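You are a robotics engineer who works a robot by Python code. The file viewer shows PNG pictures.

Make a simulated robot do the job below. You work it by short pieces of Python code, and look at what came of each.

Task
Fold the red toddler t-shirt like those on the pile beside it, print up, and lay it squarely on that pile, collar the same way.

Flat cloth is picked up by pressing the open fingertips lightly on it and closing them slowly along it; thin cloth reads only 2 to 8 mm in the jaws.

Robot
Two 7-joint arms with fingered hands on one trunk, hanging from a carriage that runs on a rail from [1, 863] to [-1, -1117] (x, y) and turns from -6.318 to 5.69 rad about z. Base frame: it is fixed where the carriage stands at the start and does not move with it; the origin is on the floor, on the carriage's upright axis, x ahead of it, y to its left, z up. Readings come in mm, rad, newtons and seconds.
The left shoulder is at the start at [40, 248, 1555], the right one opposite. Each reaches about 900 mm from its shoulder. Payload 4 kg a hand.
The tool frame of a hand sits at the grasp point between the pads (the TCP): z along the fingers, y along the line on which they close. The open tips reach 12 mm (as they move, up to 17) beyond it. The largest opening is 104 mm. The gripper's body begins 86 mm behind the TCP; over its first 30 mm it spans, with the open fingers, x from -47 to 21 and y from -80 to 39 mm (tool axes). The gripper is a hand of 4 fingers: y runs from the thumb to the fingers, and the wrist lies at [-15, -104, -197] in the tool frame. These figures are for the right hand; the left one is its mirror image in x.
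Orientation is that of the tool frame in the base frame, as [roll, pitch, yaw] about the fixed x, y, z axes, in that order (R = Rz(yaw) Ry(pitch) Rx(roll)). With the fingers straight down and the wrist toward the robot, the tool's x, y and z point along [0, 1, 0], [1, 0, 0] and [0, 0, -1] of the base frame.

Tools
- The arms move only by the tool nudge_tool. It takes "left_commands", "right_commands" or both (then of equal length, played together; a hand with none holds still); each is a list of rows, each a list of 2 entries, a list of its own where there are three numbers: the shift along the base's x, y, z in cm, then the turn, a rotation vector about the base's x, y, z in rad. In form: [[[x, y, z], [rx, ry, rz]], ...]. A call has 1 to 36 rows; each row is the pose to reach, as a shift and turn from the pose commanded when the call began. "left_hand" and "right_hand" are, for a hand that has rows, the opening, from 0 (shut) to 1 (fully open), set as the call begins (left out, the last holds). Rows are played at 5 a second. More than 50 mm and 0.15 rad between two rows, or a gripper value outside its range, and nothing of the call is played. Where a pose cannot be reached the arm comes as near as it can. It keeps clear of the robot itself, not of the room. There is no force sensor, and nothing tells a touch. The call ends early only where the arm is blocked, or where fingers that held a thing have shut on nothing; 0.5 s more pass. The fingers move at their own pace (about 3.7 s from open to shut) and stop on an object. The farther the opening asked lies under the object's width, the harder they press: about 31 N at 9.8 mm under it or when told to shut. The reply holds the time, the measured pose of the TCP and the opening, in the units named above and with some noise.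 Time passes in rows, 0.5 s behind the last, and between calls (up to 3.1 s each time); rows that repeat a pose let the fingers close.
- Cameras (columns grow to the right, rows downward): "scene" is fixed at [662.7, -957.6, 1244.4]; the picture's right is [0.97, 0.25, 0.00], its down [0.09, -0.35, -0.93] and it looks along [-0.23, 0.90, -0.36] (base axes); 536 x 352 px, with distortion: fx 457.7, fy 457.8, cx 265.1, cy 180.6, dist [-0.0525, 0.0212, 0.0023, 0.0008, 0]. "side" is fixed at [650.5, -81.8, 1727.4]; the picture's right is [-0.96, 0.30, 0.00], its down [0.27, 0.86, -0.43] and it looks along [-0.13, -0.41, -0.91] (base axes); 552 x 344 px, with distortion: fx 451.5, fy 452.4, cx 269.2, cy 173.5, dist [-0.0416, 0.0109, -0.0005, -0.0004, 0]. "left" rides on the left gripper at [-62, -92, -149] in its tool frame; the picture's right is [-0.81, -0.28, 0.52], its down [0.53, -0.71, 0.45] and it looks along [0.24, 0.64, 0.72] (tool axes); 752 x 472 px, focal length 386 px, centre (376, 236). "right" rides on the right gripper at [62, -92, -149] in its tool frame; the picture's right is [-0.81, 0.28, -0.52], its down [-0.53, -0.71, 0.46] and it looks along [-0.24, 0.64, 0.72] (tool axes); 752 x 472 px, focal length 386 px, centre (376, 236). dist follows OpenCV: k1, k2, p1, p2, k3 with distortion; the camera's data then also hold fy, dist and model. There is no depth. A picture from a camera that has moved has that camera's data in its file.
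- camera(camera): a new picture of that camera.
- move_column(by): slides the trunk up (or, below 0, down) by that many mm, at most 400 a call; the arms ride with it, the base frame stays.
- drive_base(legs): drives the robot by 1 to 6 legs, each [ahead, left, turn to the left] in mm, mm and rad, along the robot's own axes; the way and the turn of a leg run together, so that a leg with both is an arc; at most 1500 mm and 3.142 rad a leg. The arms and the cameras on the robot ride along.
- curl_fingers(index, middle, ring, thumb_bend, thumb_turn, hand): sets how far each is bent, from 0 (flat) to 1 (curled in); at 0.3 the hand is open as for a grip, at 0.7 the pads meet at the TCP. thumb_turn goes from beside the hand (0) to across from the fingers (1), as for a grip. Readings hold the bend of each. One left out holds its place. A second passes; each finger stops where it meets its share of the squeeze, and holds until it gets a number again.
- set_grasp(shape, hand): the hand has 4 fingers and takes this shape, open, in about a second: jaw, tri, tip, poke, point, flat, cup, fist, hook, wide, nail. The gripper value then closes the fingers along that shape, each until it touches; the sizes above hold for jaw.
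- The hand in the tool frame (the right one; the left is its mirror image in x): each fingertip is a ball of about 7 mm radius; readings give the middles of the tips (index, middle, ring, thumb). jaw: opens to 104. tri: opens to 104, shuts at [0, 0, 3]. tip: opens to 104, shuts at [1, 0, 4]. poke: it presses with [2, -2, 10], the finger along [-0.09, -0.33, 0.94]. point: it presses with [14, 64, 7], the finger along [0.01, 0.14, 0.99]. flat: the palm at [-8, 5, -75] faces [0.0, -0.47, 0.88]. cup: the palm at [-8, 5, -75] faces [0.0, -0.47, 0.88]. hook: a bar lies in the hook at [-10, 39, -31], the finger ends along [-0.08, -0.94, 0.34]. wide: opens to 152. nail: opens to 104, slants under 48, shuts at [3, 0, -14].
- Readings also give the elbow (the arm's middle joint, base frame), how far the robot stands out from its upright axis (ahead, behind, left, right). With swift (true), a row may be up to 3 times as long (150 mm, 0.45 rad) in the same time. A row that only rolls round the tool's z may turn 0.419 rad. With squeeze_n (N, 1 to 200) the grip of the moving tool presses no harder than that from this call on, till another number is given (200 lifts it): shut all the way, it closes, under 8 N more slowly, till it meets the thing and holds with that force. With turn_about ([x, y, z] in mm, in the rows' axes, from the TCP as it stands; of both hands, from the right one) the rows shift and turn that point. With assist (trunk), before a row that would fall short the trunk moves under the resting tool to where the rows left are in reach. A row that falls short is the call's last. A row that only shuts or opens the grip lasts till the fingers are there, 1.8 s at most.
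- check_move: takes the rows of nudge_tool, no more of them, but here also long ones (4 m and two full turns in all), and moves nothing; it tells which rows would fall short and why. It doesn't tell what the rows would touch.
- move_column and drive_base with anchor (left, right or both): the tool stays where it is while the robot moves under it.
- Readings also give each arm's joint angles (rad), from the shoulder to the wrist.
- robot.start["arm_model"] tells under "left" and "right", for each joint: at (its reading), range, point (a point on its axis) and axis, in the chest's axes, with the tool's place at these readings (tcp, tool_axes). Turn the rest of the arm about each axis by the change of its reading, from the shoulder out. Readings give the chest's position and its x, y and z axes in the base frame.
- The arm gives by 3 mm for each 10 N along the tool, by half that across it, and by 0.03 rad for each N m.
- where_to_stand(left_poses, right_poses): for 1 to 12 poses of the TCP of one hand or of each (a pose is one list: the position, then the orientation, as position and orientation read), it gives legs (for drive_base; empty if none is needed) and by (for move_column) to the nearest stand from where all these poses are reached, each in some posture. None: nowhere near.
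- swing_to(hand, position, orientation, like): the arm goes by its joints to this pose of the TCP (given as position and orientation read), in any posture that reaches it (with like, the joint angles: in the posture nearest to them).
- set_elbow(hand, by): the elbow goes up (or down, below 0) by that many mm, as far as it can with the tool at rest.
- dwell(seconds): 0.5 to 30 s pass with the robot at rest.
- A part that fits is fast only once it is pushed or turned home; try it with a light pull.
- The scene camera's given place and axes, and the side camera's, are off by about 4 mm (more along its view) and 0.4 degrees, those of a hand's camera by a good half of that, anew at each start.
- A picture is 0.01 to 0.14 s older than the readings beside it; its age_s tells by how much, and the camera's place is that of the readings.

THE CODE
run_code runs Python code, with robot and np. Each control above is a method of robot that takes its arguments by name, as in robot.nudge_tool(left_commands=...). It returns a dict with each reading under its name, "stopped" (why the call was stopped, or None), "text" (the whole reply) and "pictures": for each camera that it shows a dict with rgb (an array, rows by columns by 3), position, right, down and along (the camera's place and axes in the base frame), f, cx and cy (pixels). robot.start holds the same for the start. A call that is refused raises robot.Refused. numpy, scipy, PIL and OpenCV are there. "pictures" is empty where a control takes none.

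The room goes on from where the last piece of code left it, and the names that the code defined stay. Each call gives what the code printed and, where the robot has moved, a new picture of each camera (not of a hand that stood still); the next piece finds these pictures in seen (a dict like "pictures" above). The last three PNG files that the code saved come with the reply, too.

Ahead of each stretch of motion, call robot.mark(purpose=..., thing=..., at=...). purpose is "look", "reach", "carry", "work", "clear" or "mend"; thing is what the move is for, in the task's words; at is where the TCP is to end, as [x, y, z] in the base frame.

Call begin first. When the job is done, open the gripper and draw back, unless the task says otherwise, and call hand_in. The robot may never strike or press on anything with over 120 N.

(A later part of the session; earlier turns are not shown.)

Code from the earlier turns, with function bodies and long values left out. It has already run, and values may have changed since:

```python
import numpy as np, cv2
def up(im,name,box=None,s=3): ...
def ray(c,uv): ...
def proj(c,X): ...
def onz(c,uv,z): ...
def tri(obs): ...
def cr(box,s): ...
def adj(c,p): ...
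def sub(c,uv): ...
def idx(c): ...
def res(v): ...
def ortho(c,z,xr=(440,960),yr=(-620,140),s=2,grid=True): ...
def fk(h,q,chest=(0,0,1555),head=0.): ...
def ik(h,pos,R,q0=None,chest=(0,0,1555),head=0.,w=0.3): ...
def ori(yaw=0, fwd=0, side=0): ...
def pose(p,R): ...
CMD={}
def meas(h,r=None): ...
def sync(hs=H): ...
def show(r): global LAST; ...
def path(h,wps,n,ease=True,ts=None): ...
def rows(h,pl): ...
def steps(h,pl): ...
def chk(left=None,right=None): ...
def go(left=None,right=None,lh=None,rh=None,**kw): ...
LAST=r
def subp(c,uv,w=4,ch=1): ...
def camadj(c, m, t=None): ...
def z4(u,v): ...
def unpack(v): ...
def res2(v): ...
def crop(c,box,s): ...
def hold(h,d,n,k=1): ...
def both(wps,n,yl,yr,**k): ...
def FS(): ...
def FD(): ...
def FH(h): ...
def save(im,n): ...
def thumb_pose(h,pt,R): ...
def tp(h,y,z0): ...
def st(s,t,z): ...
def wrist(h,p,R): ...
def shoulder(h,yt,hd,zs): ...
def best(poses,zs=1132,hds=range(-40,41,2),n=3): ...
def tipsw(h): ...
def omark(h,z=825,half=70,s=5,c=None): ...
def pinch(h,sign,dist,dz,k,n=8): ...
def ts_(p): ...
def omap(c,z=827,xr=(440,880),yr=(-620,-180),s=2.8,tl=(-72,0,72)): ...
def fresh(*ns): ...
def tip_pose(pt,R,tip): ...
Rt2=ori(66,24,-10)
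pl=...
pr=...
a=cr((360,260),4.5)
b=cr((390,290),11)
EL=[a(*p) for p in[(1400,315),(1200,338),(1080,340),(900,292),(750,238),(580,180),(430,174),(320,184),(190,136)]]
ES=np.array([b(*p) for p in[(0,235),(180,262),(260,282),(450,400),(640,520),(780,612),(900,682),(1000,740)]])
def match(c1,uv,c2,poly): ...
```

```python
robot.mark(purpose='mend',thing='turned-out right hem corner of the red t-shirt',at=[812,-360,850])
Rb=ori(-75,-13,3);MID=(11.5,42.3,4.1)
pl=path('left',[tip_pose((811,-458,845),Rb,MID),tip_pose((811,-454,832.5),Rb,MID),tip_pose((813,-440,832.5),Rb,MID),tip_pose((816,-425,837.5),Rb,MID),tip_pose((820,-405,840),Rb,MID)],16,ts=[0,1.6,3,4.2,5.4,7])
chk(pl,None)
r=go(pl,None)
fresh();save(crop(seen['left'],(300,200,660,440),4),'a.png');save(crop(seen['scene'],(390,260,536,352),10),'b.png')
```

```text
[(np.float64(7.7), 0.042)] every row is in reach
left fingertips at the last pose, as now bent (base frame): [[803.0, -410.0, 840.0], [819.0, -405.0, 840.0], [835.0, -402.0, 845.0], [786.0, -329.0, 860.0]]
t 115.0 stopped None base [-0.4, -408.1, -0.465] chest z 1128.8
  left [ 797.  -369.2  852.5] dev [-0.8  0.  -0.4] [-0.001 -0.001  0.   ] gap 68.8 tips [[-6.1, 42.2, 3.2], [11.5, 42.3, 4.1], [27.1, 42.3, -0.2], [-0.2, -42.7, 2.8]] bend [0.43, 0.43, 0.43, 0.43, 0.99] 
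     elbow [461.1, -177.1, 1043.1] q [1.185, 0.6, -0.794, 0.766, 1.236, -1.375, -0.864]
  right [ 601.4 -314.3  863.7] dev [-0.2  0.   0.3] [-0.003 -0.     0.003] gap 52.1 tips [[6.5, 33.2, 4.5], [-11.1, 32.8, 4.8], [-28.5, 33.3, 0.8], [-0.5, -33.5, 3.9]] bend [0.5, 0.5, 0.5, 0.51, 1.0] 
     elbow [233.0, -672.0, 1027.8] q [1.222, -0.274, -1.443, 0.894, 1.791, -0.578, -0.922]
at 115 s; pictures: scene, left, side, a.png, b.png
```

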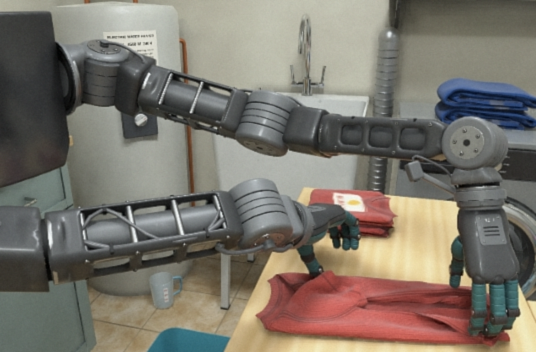

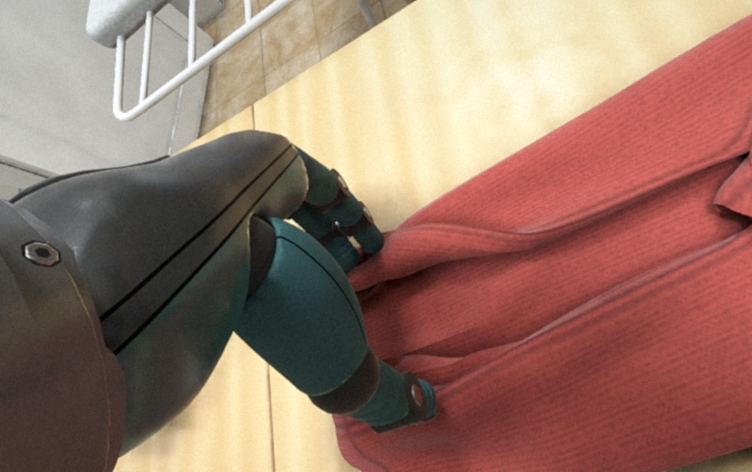

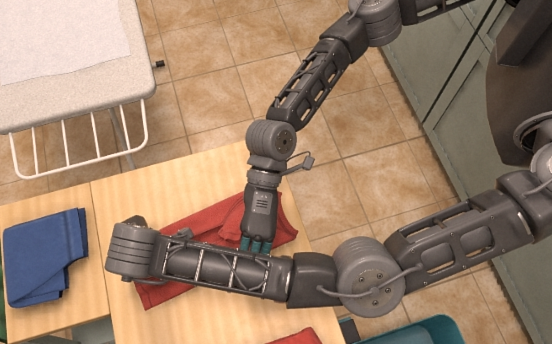

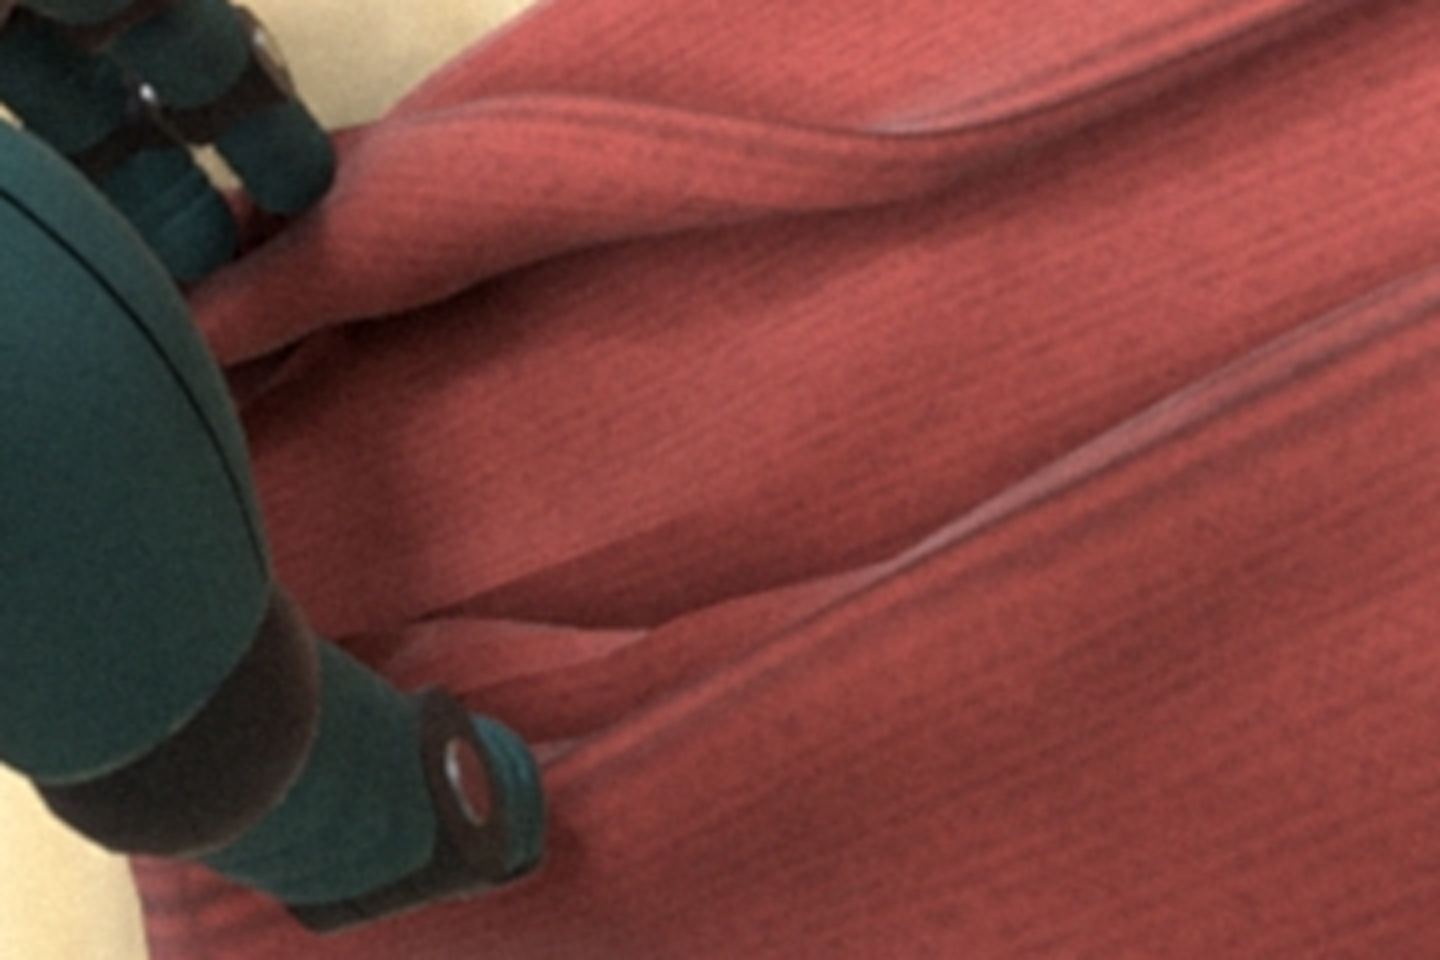

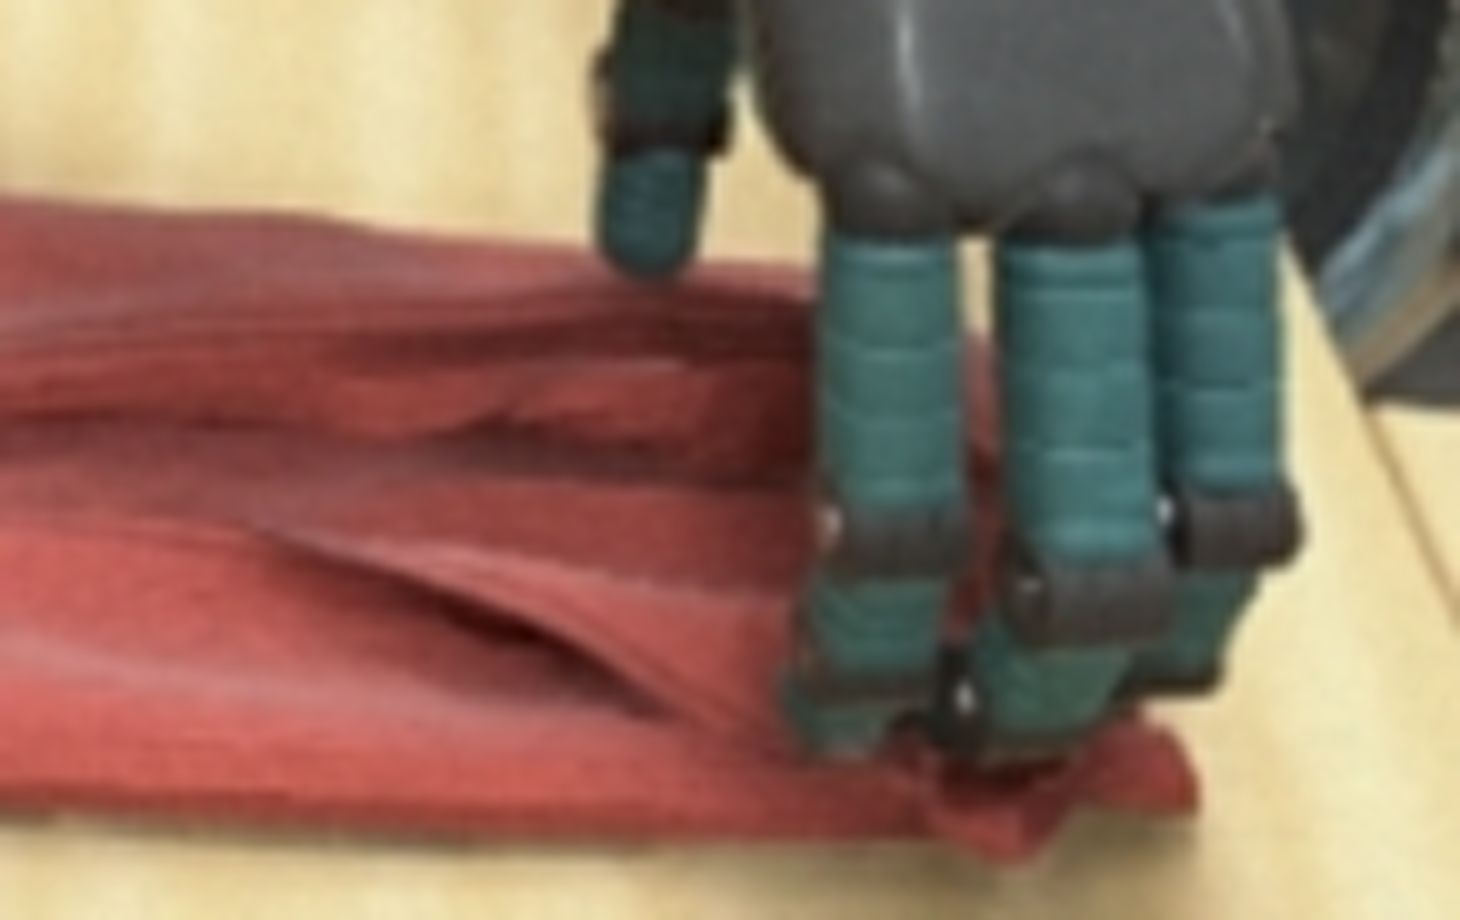

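```python
pl=path('left',[tip_pose((823,-392,838),Rb,MID),tip_pose((830,-366,837.5),Rb,MID)],8,ts=[0,1,3])
chk(pl,None)
r=go(pl,None)
fresh();save(crop(seen['left'],(300,140,660,440),4),'a.png');save(crop(seen['scene'],(390,260,536,352),10),'b.png')
```

```text
[(np.float64(6.3), 0.0)] every row is in reach
left fingertips at the last pose, as now bent (base frame): [[813.0, -371.0, 838.0], [829.0, -366.0, 838.0], [845.0, -363.0, 843.0], [796.0, -290.0, 857.0]]
t 117.0 stopped None base [-0.4, -408.1, -0.465] chest z 1128.8
  left [ 807.4 -330.1  850.1] dev [-0.4  0.1 -0.3] [-0.001 -0.001 -0.002] gap 68.8 tips [[-6.1, 42.2, 3.2], [11.5, 42.3, 4.1], [27.1, 42.3, -0.2], [-0.2, -42.7, 2.8]] bend [0.43, 0.43, 0.43, 0.43, 0.99] 
     elbow [461.0, -166.0, 1046.9] q [1.189, 0.635, -0.768, 0.71, 1.25, -1.386, -0.953]
  right [ 601.4 -314.3  863.7] dev [-0.2  0.   0.3] [-0.003 -0.     0.003] gap 52.1 tips [[6.5, 33.2, 4.5], [-11.1, 32.8, 4.8], [-28.5, 33.3, 0.8], [-0.5, -33.5, 3.9]] bend [0.5, 0.5, 0.5, 0.51, 1.0] 
     elbow [233.0, -672.0, 1027.8] q [1.222, -0.274, -1.443, 0.894, 1.791, -0.578, -0.922]
at 117 s; pictures: scene, left, side, a.png, b.png
```

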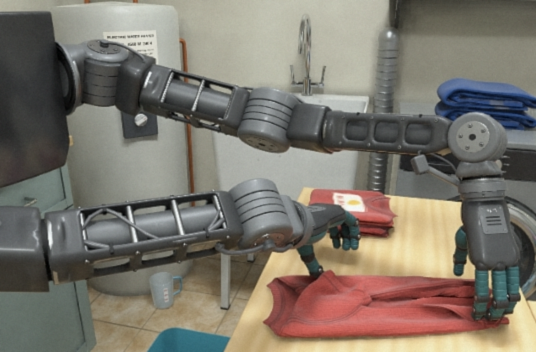

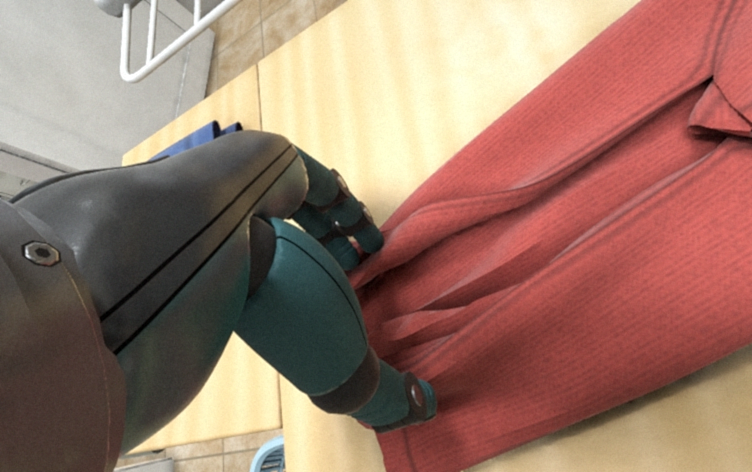

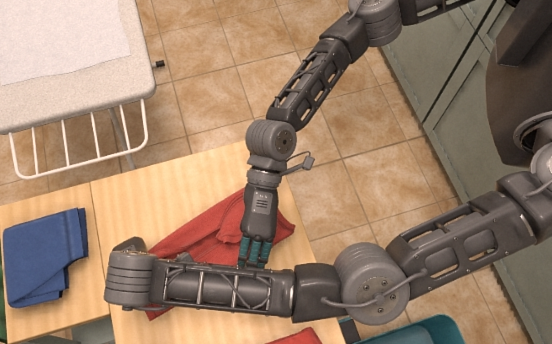

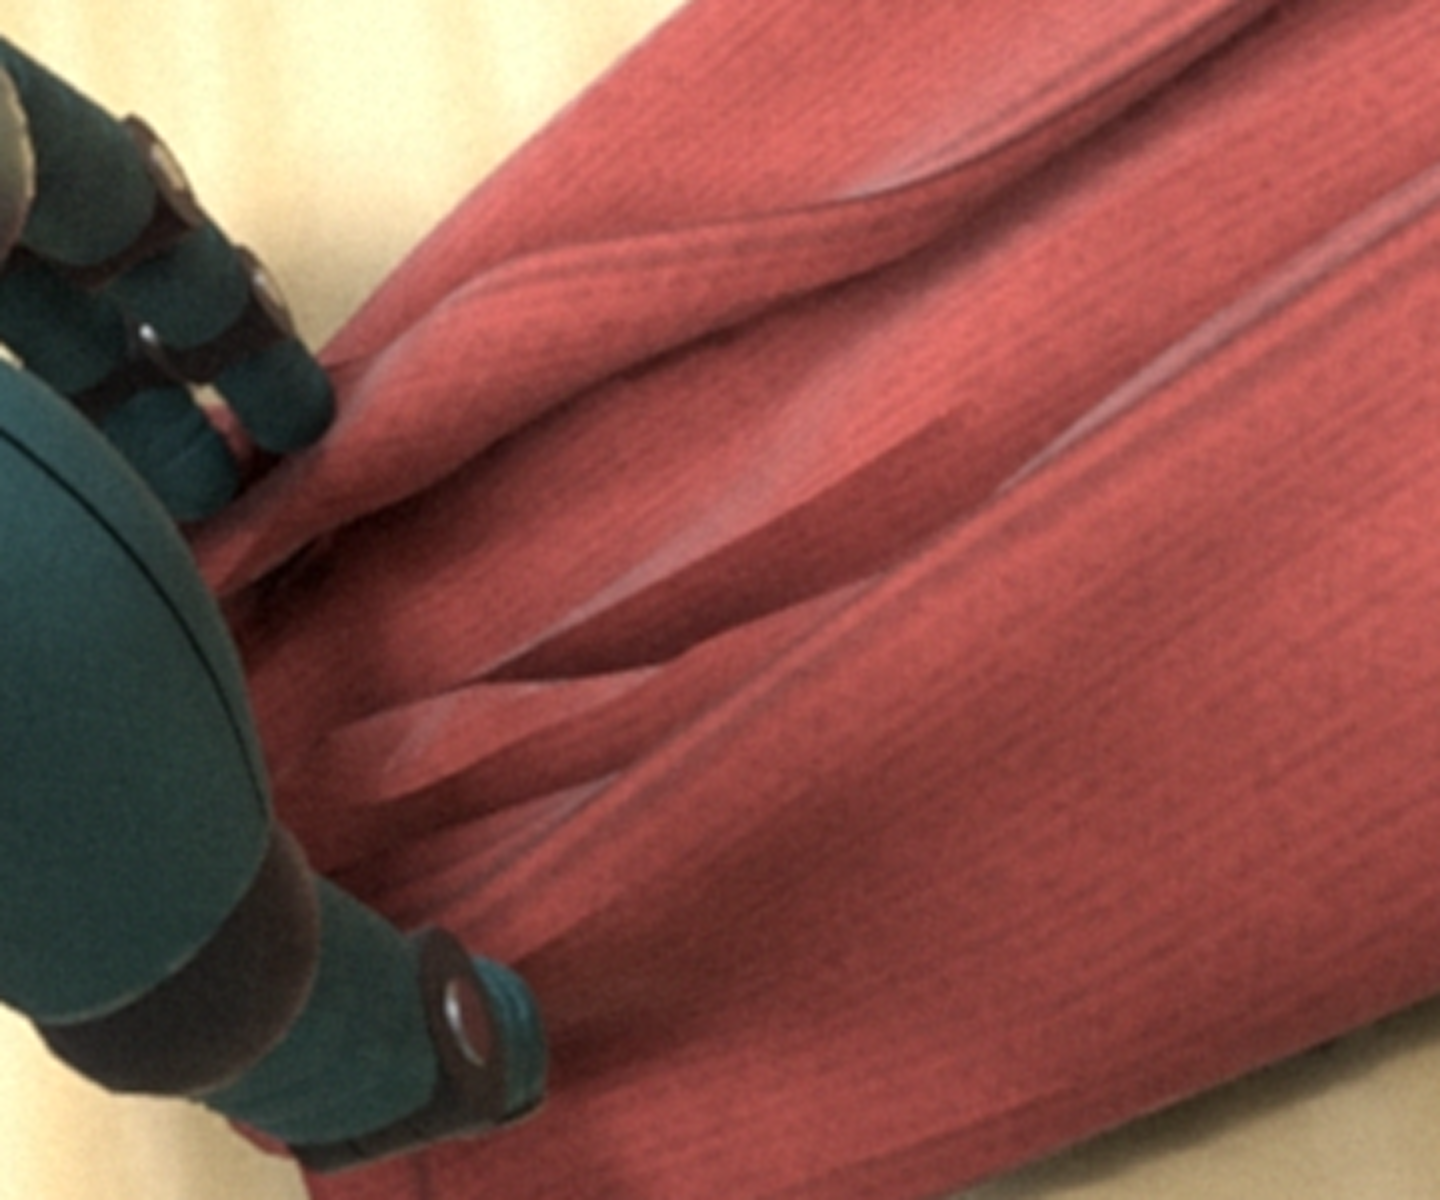

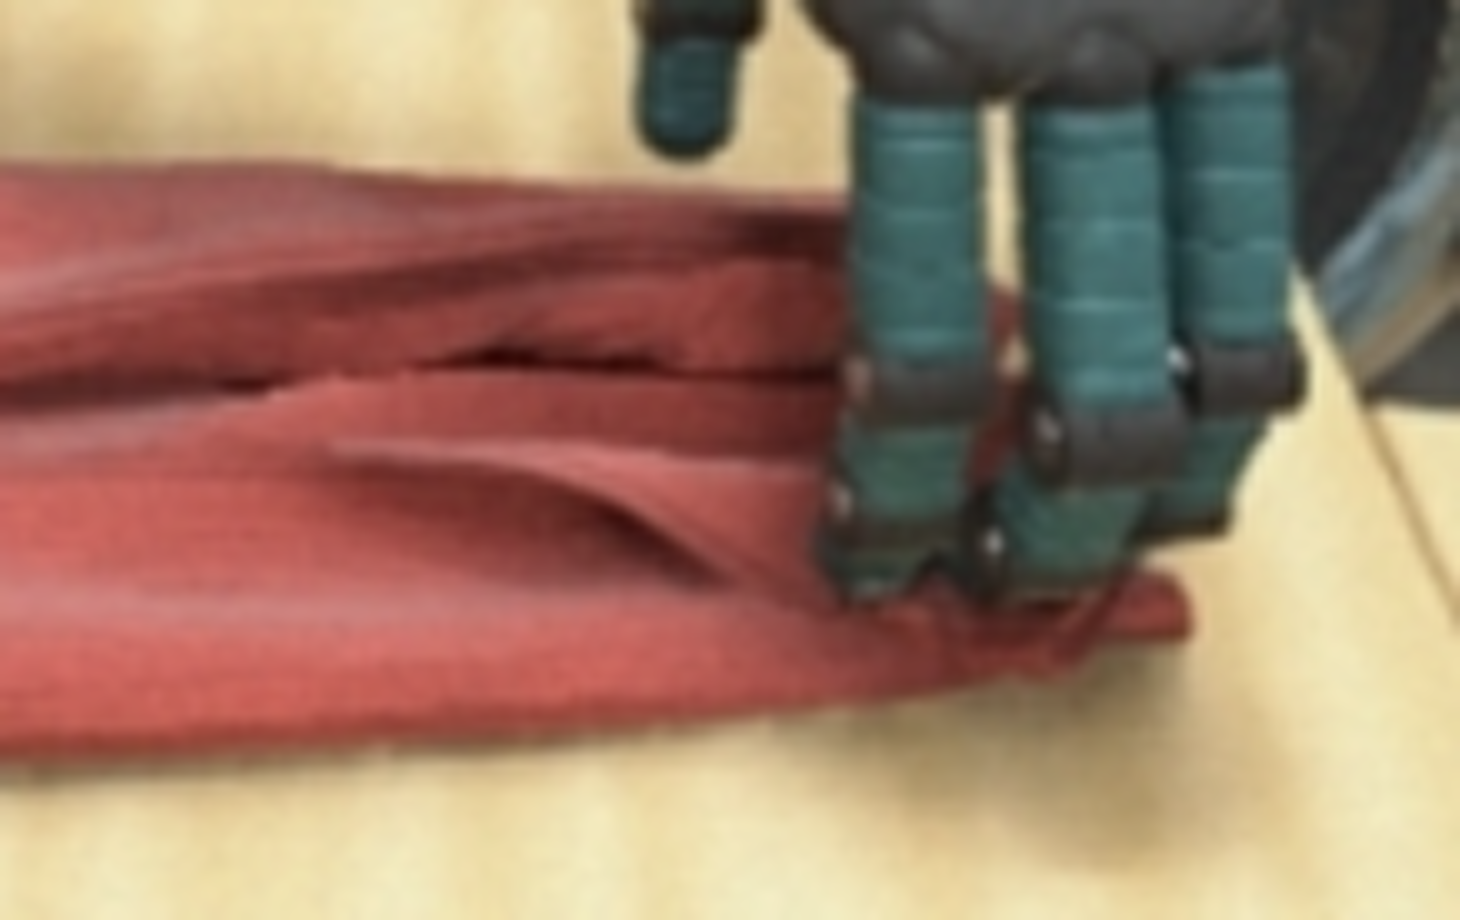

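```python
save(ortho(FD(),830,(460,900),(-520,-180),3),'a.png');save(ortho(FH('left'),830,(560,900),(-480,-200),3.6),'b.png');save(ortho(FS(),828,(460,900),(-520,-180),3),'c.png')
```

```text
at 117 s; pictures: a.png, b.png, c.png
```

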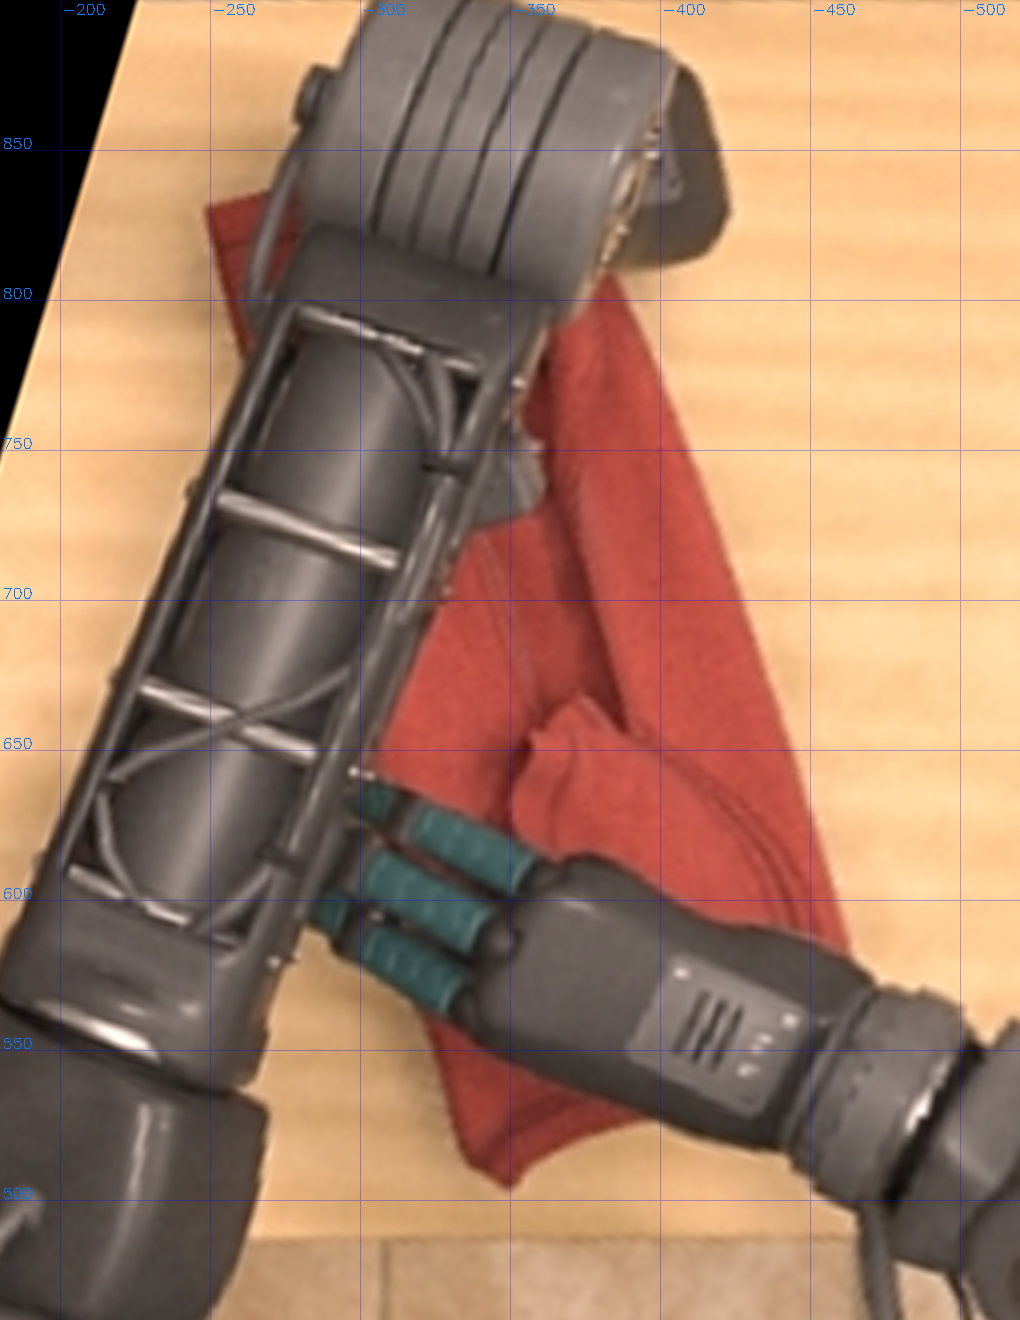

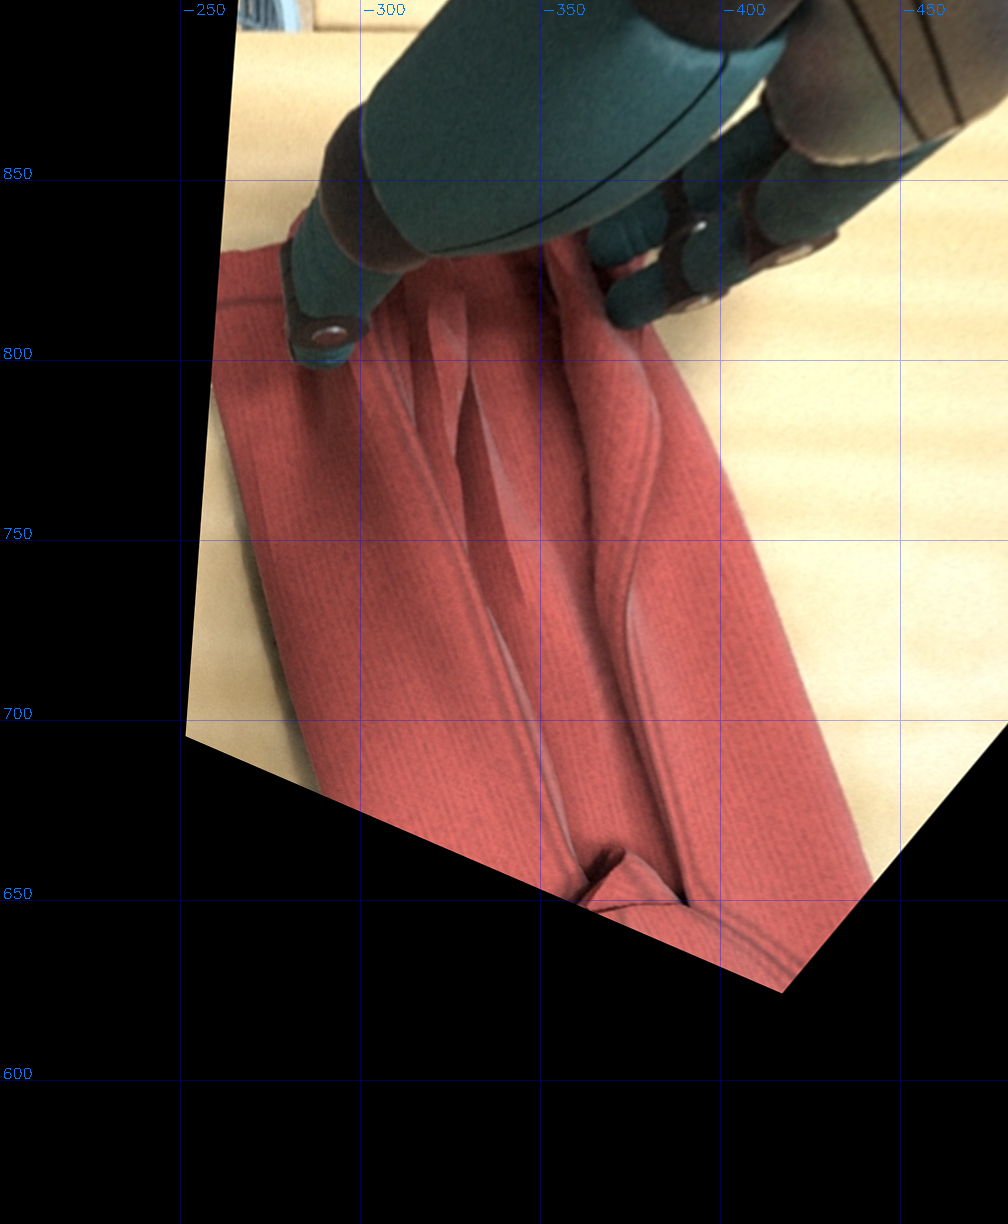

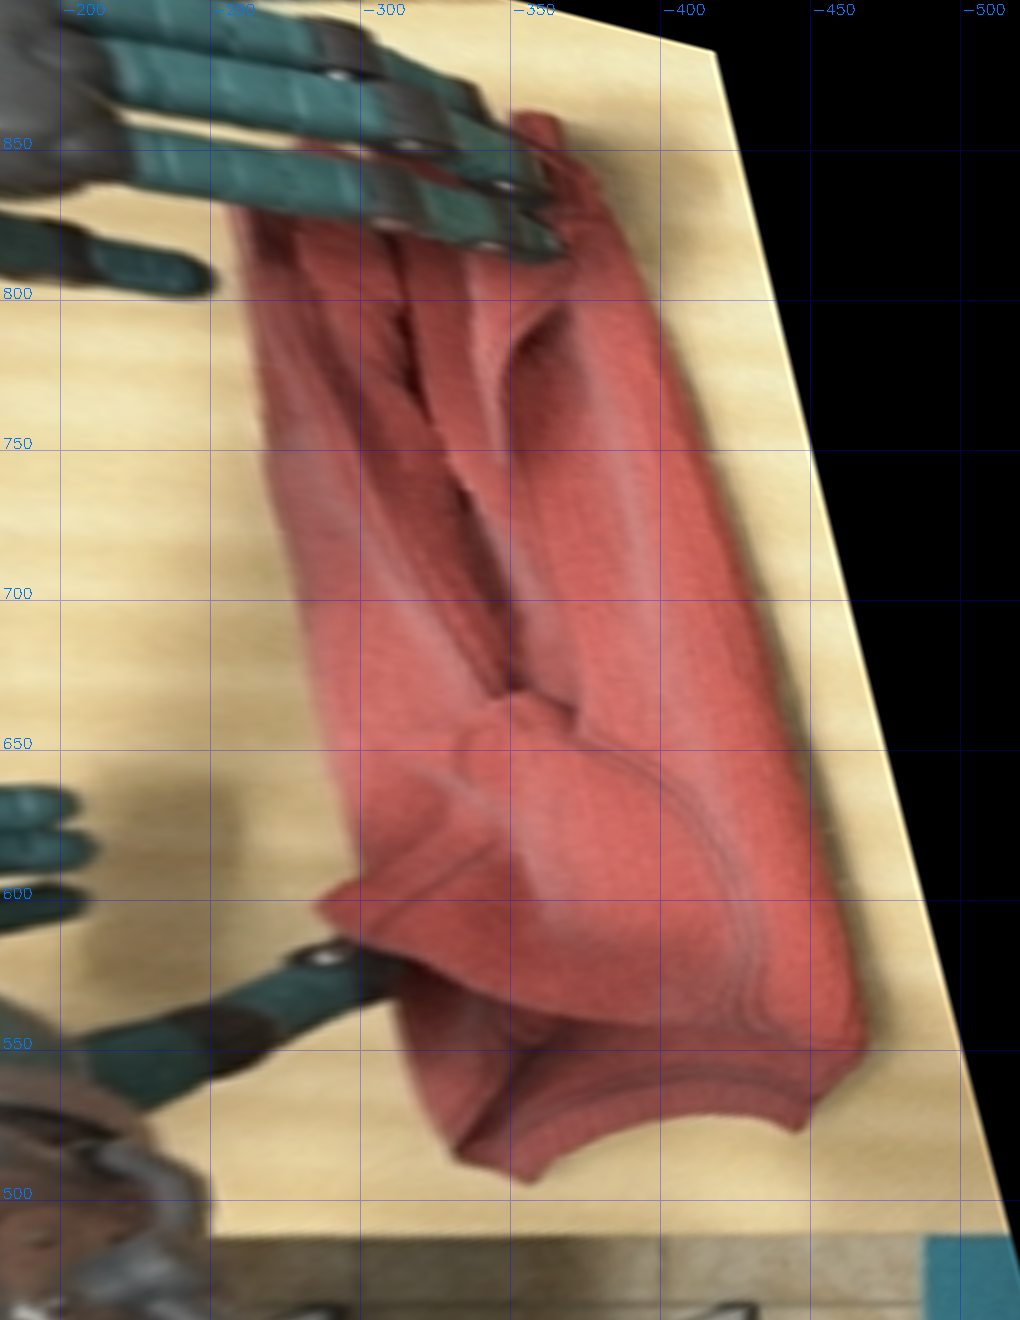

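```python
robot.mark(purpose='reach',thing='red t-shirt, shoulders',at=[600,-373,838])
O=np.array([514,-400.]);ang=np.radians(17)
pl=path('left',[(CMD['left'][0]+[2,4,22],Rb),((770,-270,915),ori(-55,0,5)),((660,-150,950),ori(-25,10,0))],16,ts=[0,1,3,5.5])
Rp=ori(75,0,0)
pr=path('right',[tip_pose((590,-324,853),Rt2,(0,-33,3.5)),((598,-310,890),ori(70,12,-5)),(st(100,0,878),Rp)],16,ts=[0,1,2.3,4.5])
chk(pl,pr)
r=go(pl,pr,0.67,0.55)
fresh();save(ortho(FD(),830,(460,900),(-520,-180),3),'a.png');save(crop(seen['scene'],(240,240,536,352),5),'c.png');save(omark('right',834,100,4),'b.png')
```

```text
[(np.float64(25.7), 0.094), (np.float64(9.5), 0.063)] right hand would fall short: row 9, 10, 11, 12, 13, 14, 15, 16 (row 9: joint 2 at its end (1 is at the shoulder); short by 5.0 mm and 0.052 rad; no clear posture reaches the last pose from here; it does with the tool turned by [0.262, -0.454, 0.0] rad about the base axes; with assist the robot looks for a place from which the rows are in reach)
left fingertips at the last pose, as now bent (base frame): [[695.0, -174.0, 954.0], [703.0, -158.0, 953.0], [709.0, -144.0, 957.0], [622.0, -133.0, 940.0]]
right fingertips at the last pose, as now bent (base frame): [[612.0, -337.0, 874.0], [629.0, -342.0, 874.0], [645.0, -345.0, 877.0], [601.0, -404.0, 875.0]]
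t 119.3 stopped None base [-0.4, -408.1, -0.465] chest z 1128.8
  left [ 765.  -263.4  918.1] dev [ 105.  -113.4  -31.9] [ 0.165  0.07  -0.473] gap 68.8 tips [[-6.1, 42.2, 3.2], [11.5, 42.3, 4.1], [27.1, 42.3, -0.2], [-0.2, -42.7, 2.8]] bend [0.43, 0.43, 0.43, 0.43, 0.99] 
     elbow [396.0, -10.9, 1043.0] q [0.843, 1.117, -0.604, 1.429, 1.377, -1.154, -0.372]
  right [ 597.4 -310.9  889.3] dev [-12.2  59.9  11.3] [ 0.187 -0.164 -0.088] gap 56.6 tips [[6.1, 34.6, 4.2], [-10.2, 36.4, 4.7], [-28.1, 36.3, 0.5], [0.0, -36.2, 2.8]] bend [0.48, 0.48, 0.48, 0.48, 1.0] 
     elbow [247.1, -635.2, 1087.1] q [1.426, -0.405, -1.581, 0.707, 1.99, -0.757, -0.859]
at 119 s; pictures: scene, right, left, side, a.png, c.png, b.png
```

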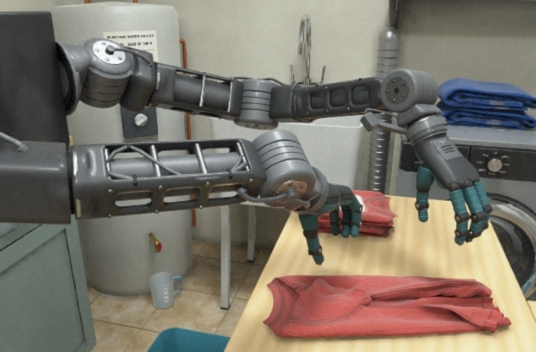

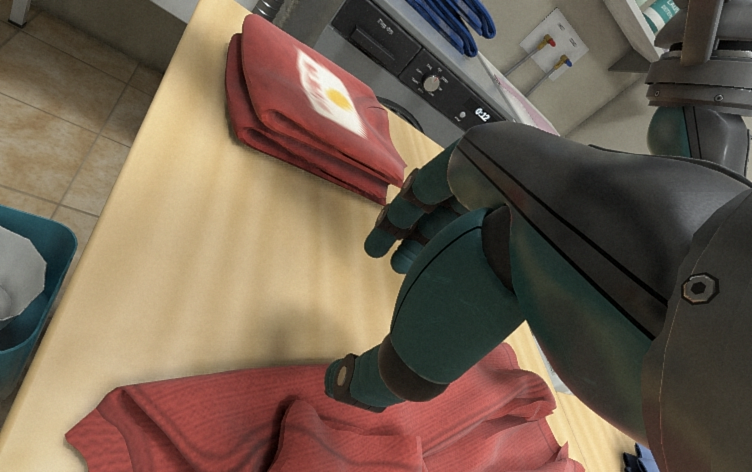

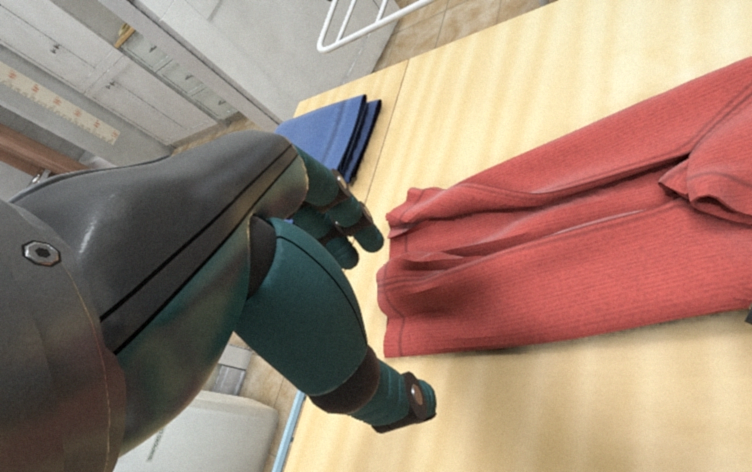

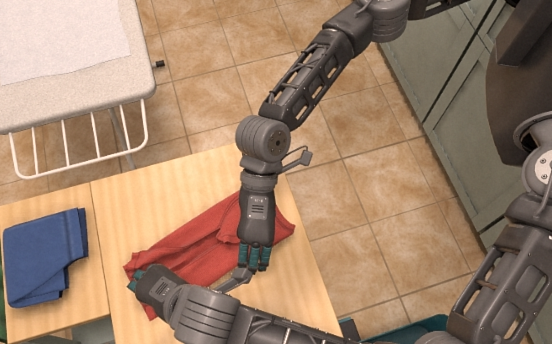

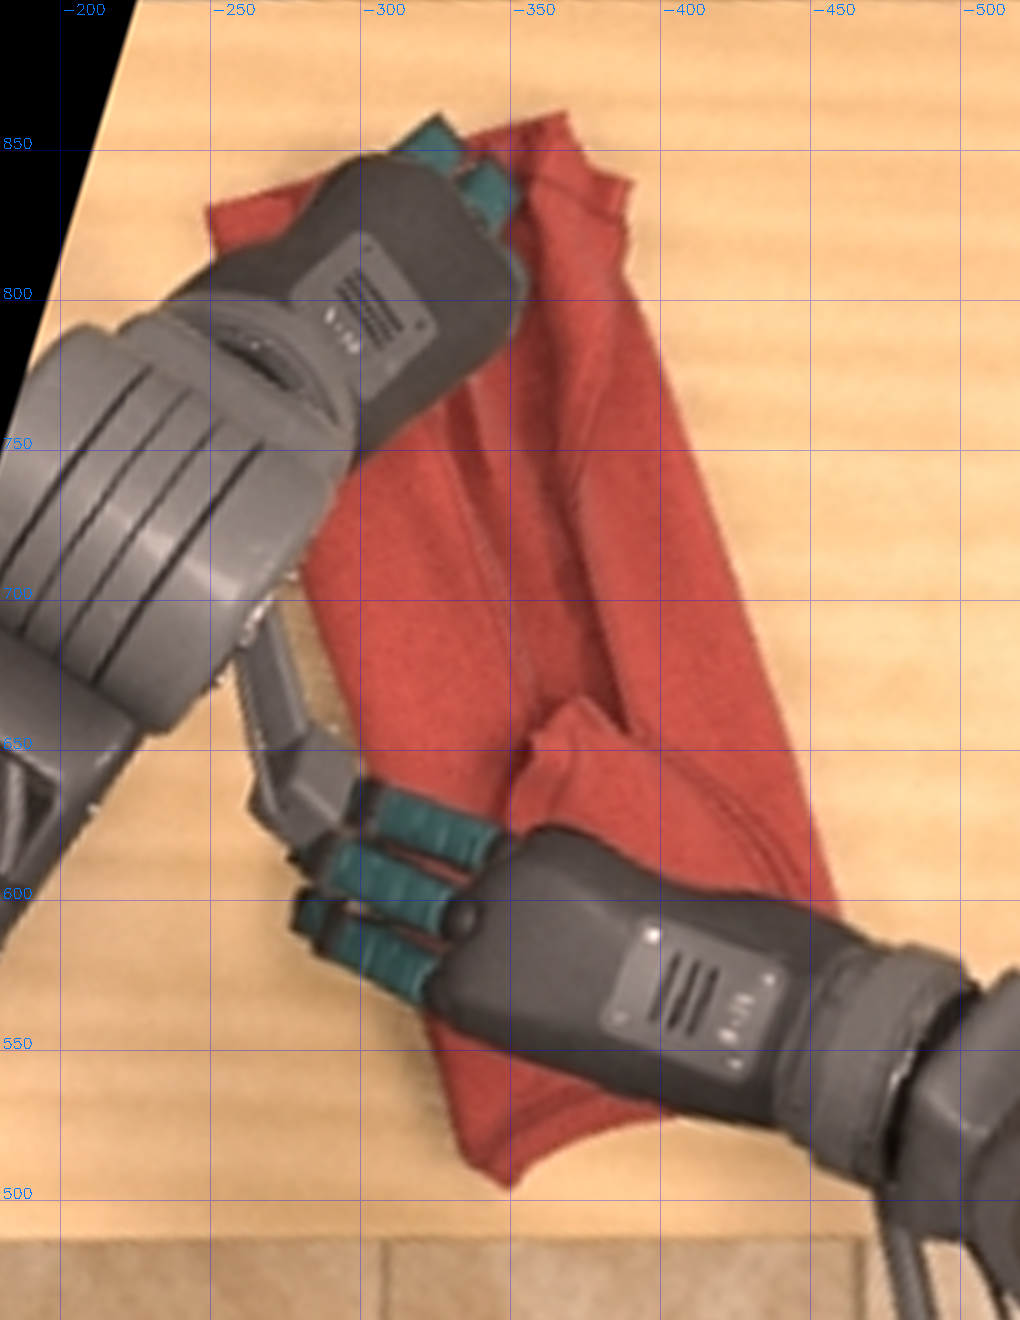

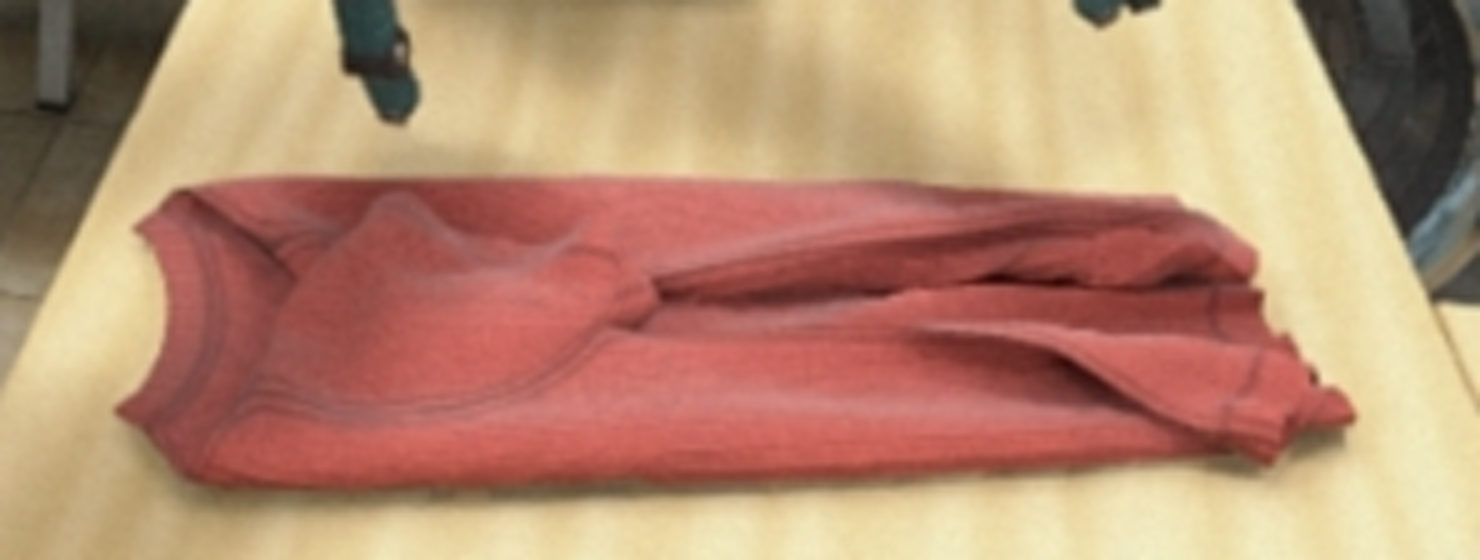

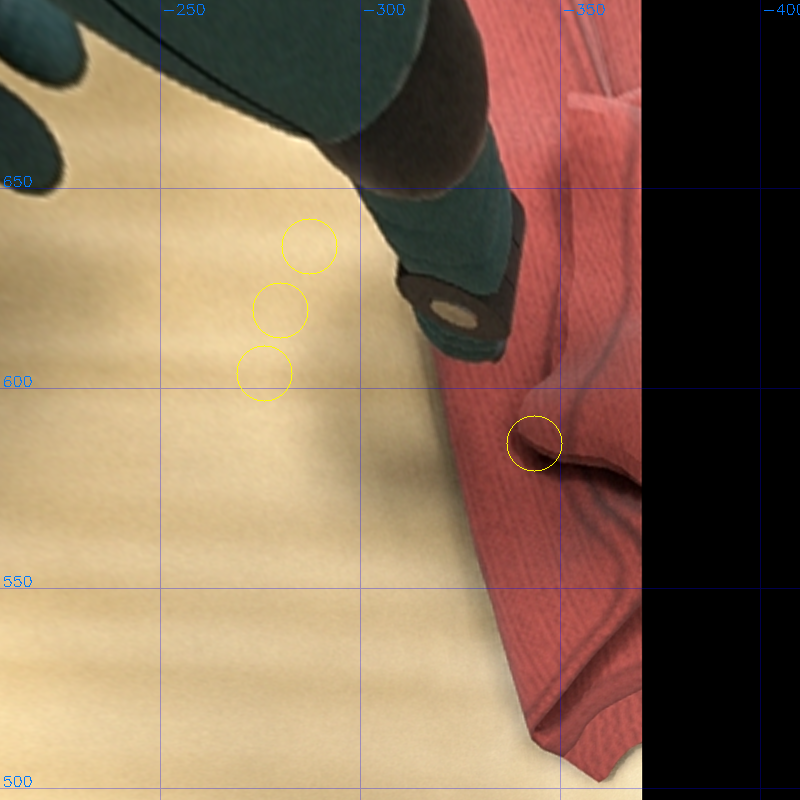

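```python
sync()
def ok(left=None,right=None):
    kw={h+'_commands':rows(h,pl) for h,pl in(('left',left),('right',right)) if pl}
    t=robot.check_move(**kw)['text'];print([steps(h,pl) for h,pl in(('left',left),('right',right)) if pl],t.split('\n')[0]);return t.startswith('every row')
pl=path('left',[((680,-160,945),ori(-35,8,2)),((590,-120,950),ori(-20,25,0))],11,ts=[0,1,1.8])
if ok(pl):
    r=go(pl)
    hd=LAST['robot x, y, heading'][2];dy=65
    r=robot.drive_base(legs=[[dy*np.sin(hd),dy*np.cos(hd),0],[0,0,-hd]],anchor='both');show(r)
    r=robot.move_column(by=115,anchor='both');show(r);sync()
```

```text
[(np.float64(26.6), 0.1)] every row is in reach
t 122.0 stopped None base [-0.4, -408.1, -0.465] chest z 1129.1
  left [ 590.  -120.1  950.1] dev [ 0.  -0.1  0.1] [ 0.004 -0.005 -0.007] gap 68.8 tips [[-6.1, 42.2, 3.2], [11.5, 42.3, 4.1], [27.1, 42.3, -0.2], [-0.2, -42.7, 2.8]] bend [0.43, 0.43, 0.43, 0.43, 0.99] 
     elbow [131.9, 114.8, 1193.0] q [1.201, 2.213, -1.497, 2.327, 0.721, -0.276, 0.944]
  right [ 597.5 -310.5  889.3] dev [0.1 0.4 0. ] [-0.001  0.001  0.002] gap 56.6 tips [[6.1, 34.6, 4.2], [-10.2, 36.4, 4.7], [-28.1, 36.3, 0.5], [0.0, -36.2, 2.8]] bend [0.48, 0.48, 0.48, 0.48, 1.0] 
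     elbow [247.1, -635.2, 1087.1] q [1.424, -0.407, -1.581, 0.707, 1.988, -0.756, -0.859]
t 128.1 stopped None base [-3.1, -345.6, -0.007] chest z 1128.7
  left [ 589.9 -121.6  949.5] dev [-0.1 -1.6 -0.5] [ 0.004  0.005 -0.01 ] gap 68.8 tips [[-6.1, 42.2, 3.2], [11.5, 42.3, 4.1], [27.1, 42.3, -0.2], [-0.2, -42.7, 2.8]] bend [0.43, 0.43, 0.43, 0.43, 0.99] 
     elbow [177.1, 200.1, 1104.1] q [1.37, 1.23, -1.471, 2.087, 0.696, -0.658, 0.909]
  right [ 597.1 -312.2  889.1] dev [-0.3 -1.3 -0.2] [-0.     0.004  0.003] gap 56.6 tips [[6.1, 34.6, 4.2], [-10.2, 36.4, 4.7], [-28.1, 36.3, 0.5], [0.0, -36.2, 2.8]] bend [0.48, 0.48, 0.48, 0.48, 1.0] 
     elbow [334.9, -726.0, 1121.1] q [1.562, 0.515, -1.745, 1.531, 1.756, -0.527, -0.361]
t 130.3 stopped None base [-3.1, -345.6, -0.007] chest z 1243.7
  left [ 590.3 -121.9  949.6] dev [ 0.3 -1.9 -0.4] [ 0.002  0.001 -0.008] gap 68.8 tips [[-6.1, 42.2, 3.2], [11.5, 42.3, 4.1], [27.1, 42.3, -0.2], [-0.2, -42.7, 2.8]] bend [0.43, 0.43, 0.43, 0.43, 0.99] 
     elbow [182.8, 191.1, 1176.0] q [1.108, 1.162, -1.487, 1.983, 0.274, -0.527, 1.169]
  right [ 597.8 -312.   889.1] dev [ 0.4 -1.1 -0.2] [-0.     0.004  0.005] gap 56.6 tips [[6.1, 34.6, 4.2], [-10.2, 36.4, 4.7], [-28.1, 36.3, 0.5], [0.0, -36.2, 2.8]] bend [0.48, 0.48, 0.48, 0.48, 1.0] 
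     elbow [335.1, -706.9, 1175.0] q [1.363, 0.454, -1.778, 1.395, 1.74, -0.393, -0.51]
at 130 s; pictures: scene, left, side
```

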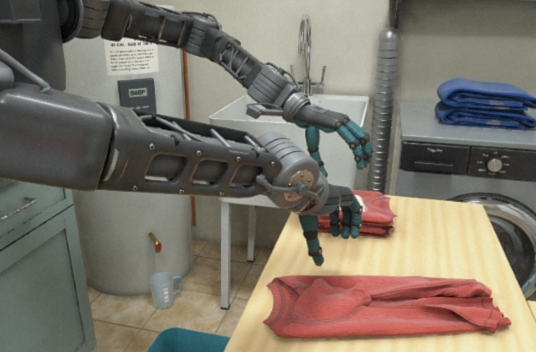

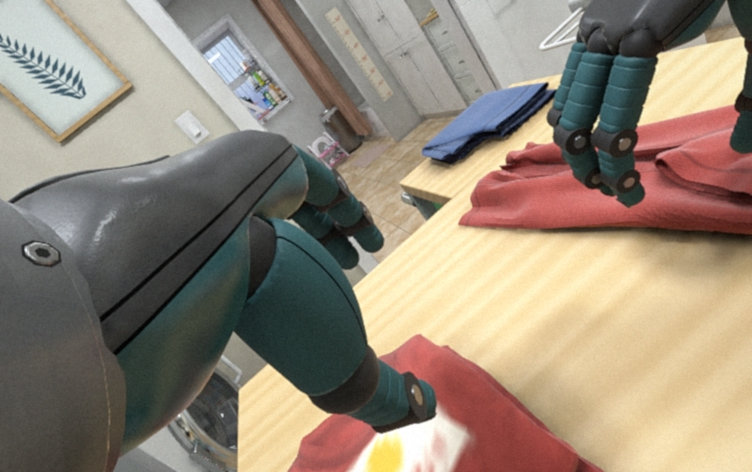

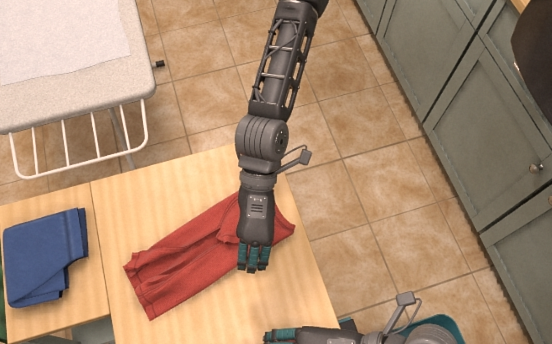

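```python
O=np.array([514,-396.]);ang=np.radians(14)
Rp=ori(90,0,0)
pr=path('right',[(st(100,0,872),ori(87,0,0)),(st(100,-3,838),Rp)],13,ts=[0,2,3.4])
if ok(None,pr): r=go(None,pr)
fresh();save(crop(seen['scene'],(240,240,536,352),5),'c.png')
```

```text
[(np.float64(11.2), 0.064)] every row is in reach
t 133.4 stopped None base [-3.1, -345.6, -0.007] chest z 1243.8
  left [ 590.3 -121.8  949.8] dev [0.  0.1 0.2] [0. 0. 0.] gap 68.8 tips [[-6.1, 42.2, 3.2], [11.5, 42.3, 4.1], [27.1, 42.3, -0.2], [-0.2, -42.7, 2.8]] bend [0.43, 0.43, 0.43, 0.43, 0.99] 
     elbow [182.8, 191.1, 1176.0] q [1.11, 1.162, -1.487, 1.983, 0.274, -0.527, 1.168]
  right [ 611.1 -374.7  839.1] dev [-0.7  0.   1.1] [-0.002 -0.002 -0.004] gap 56.6 tips [[6.1, 34.6, 4.2], [-10.2, 36.4, 4.7], [-28.1, 36.3, 0.5], [0.0, -36.2, 2.8]] bend [0.48, 0.48, 0.48, 0.48, 1.0] 
     elbow [341.1, -659.1, 1142.9] q [1.251, 0.3, -1.616, 0.927, 2.028, -0.948, -1.201]
at 133 s; pictures: scene, right, side, c.png
```

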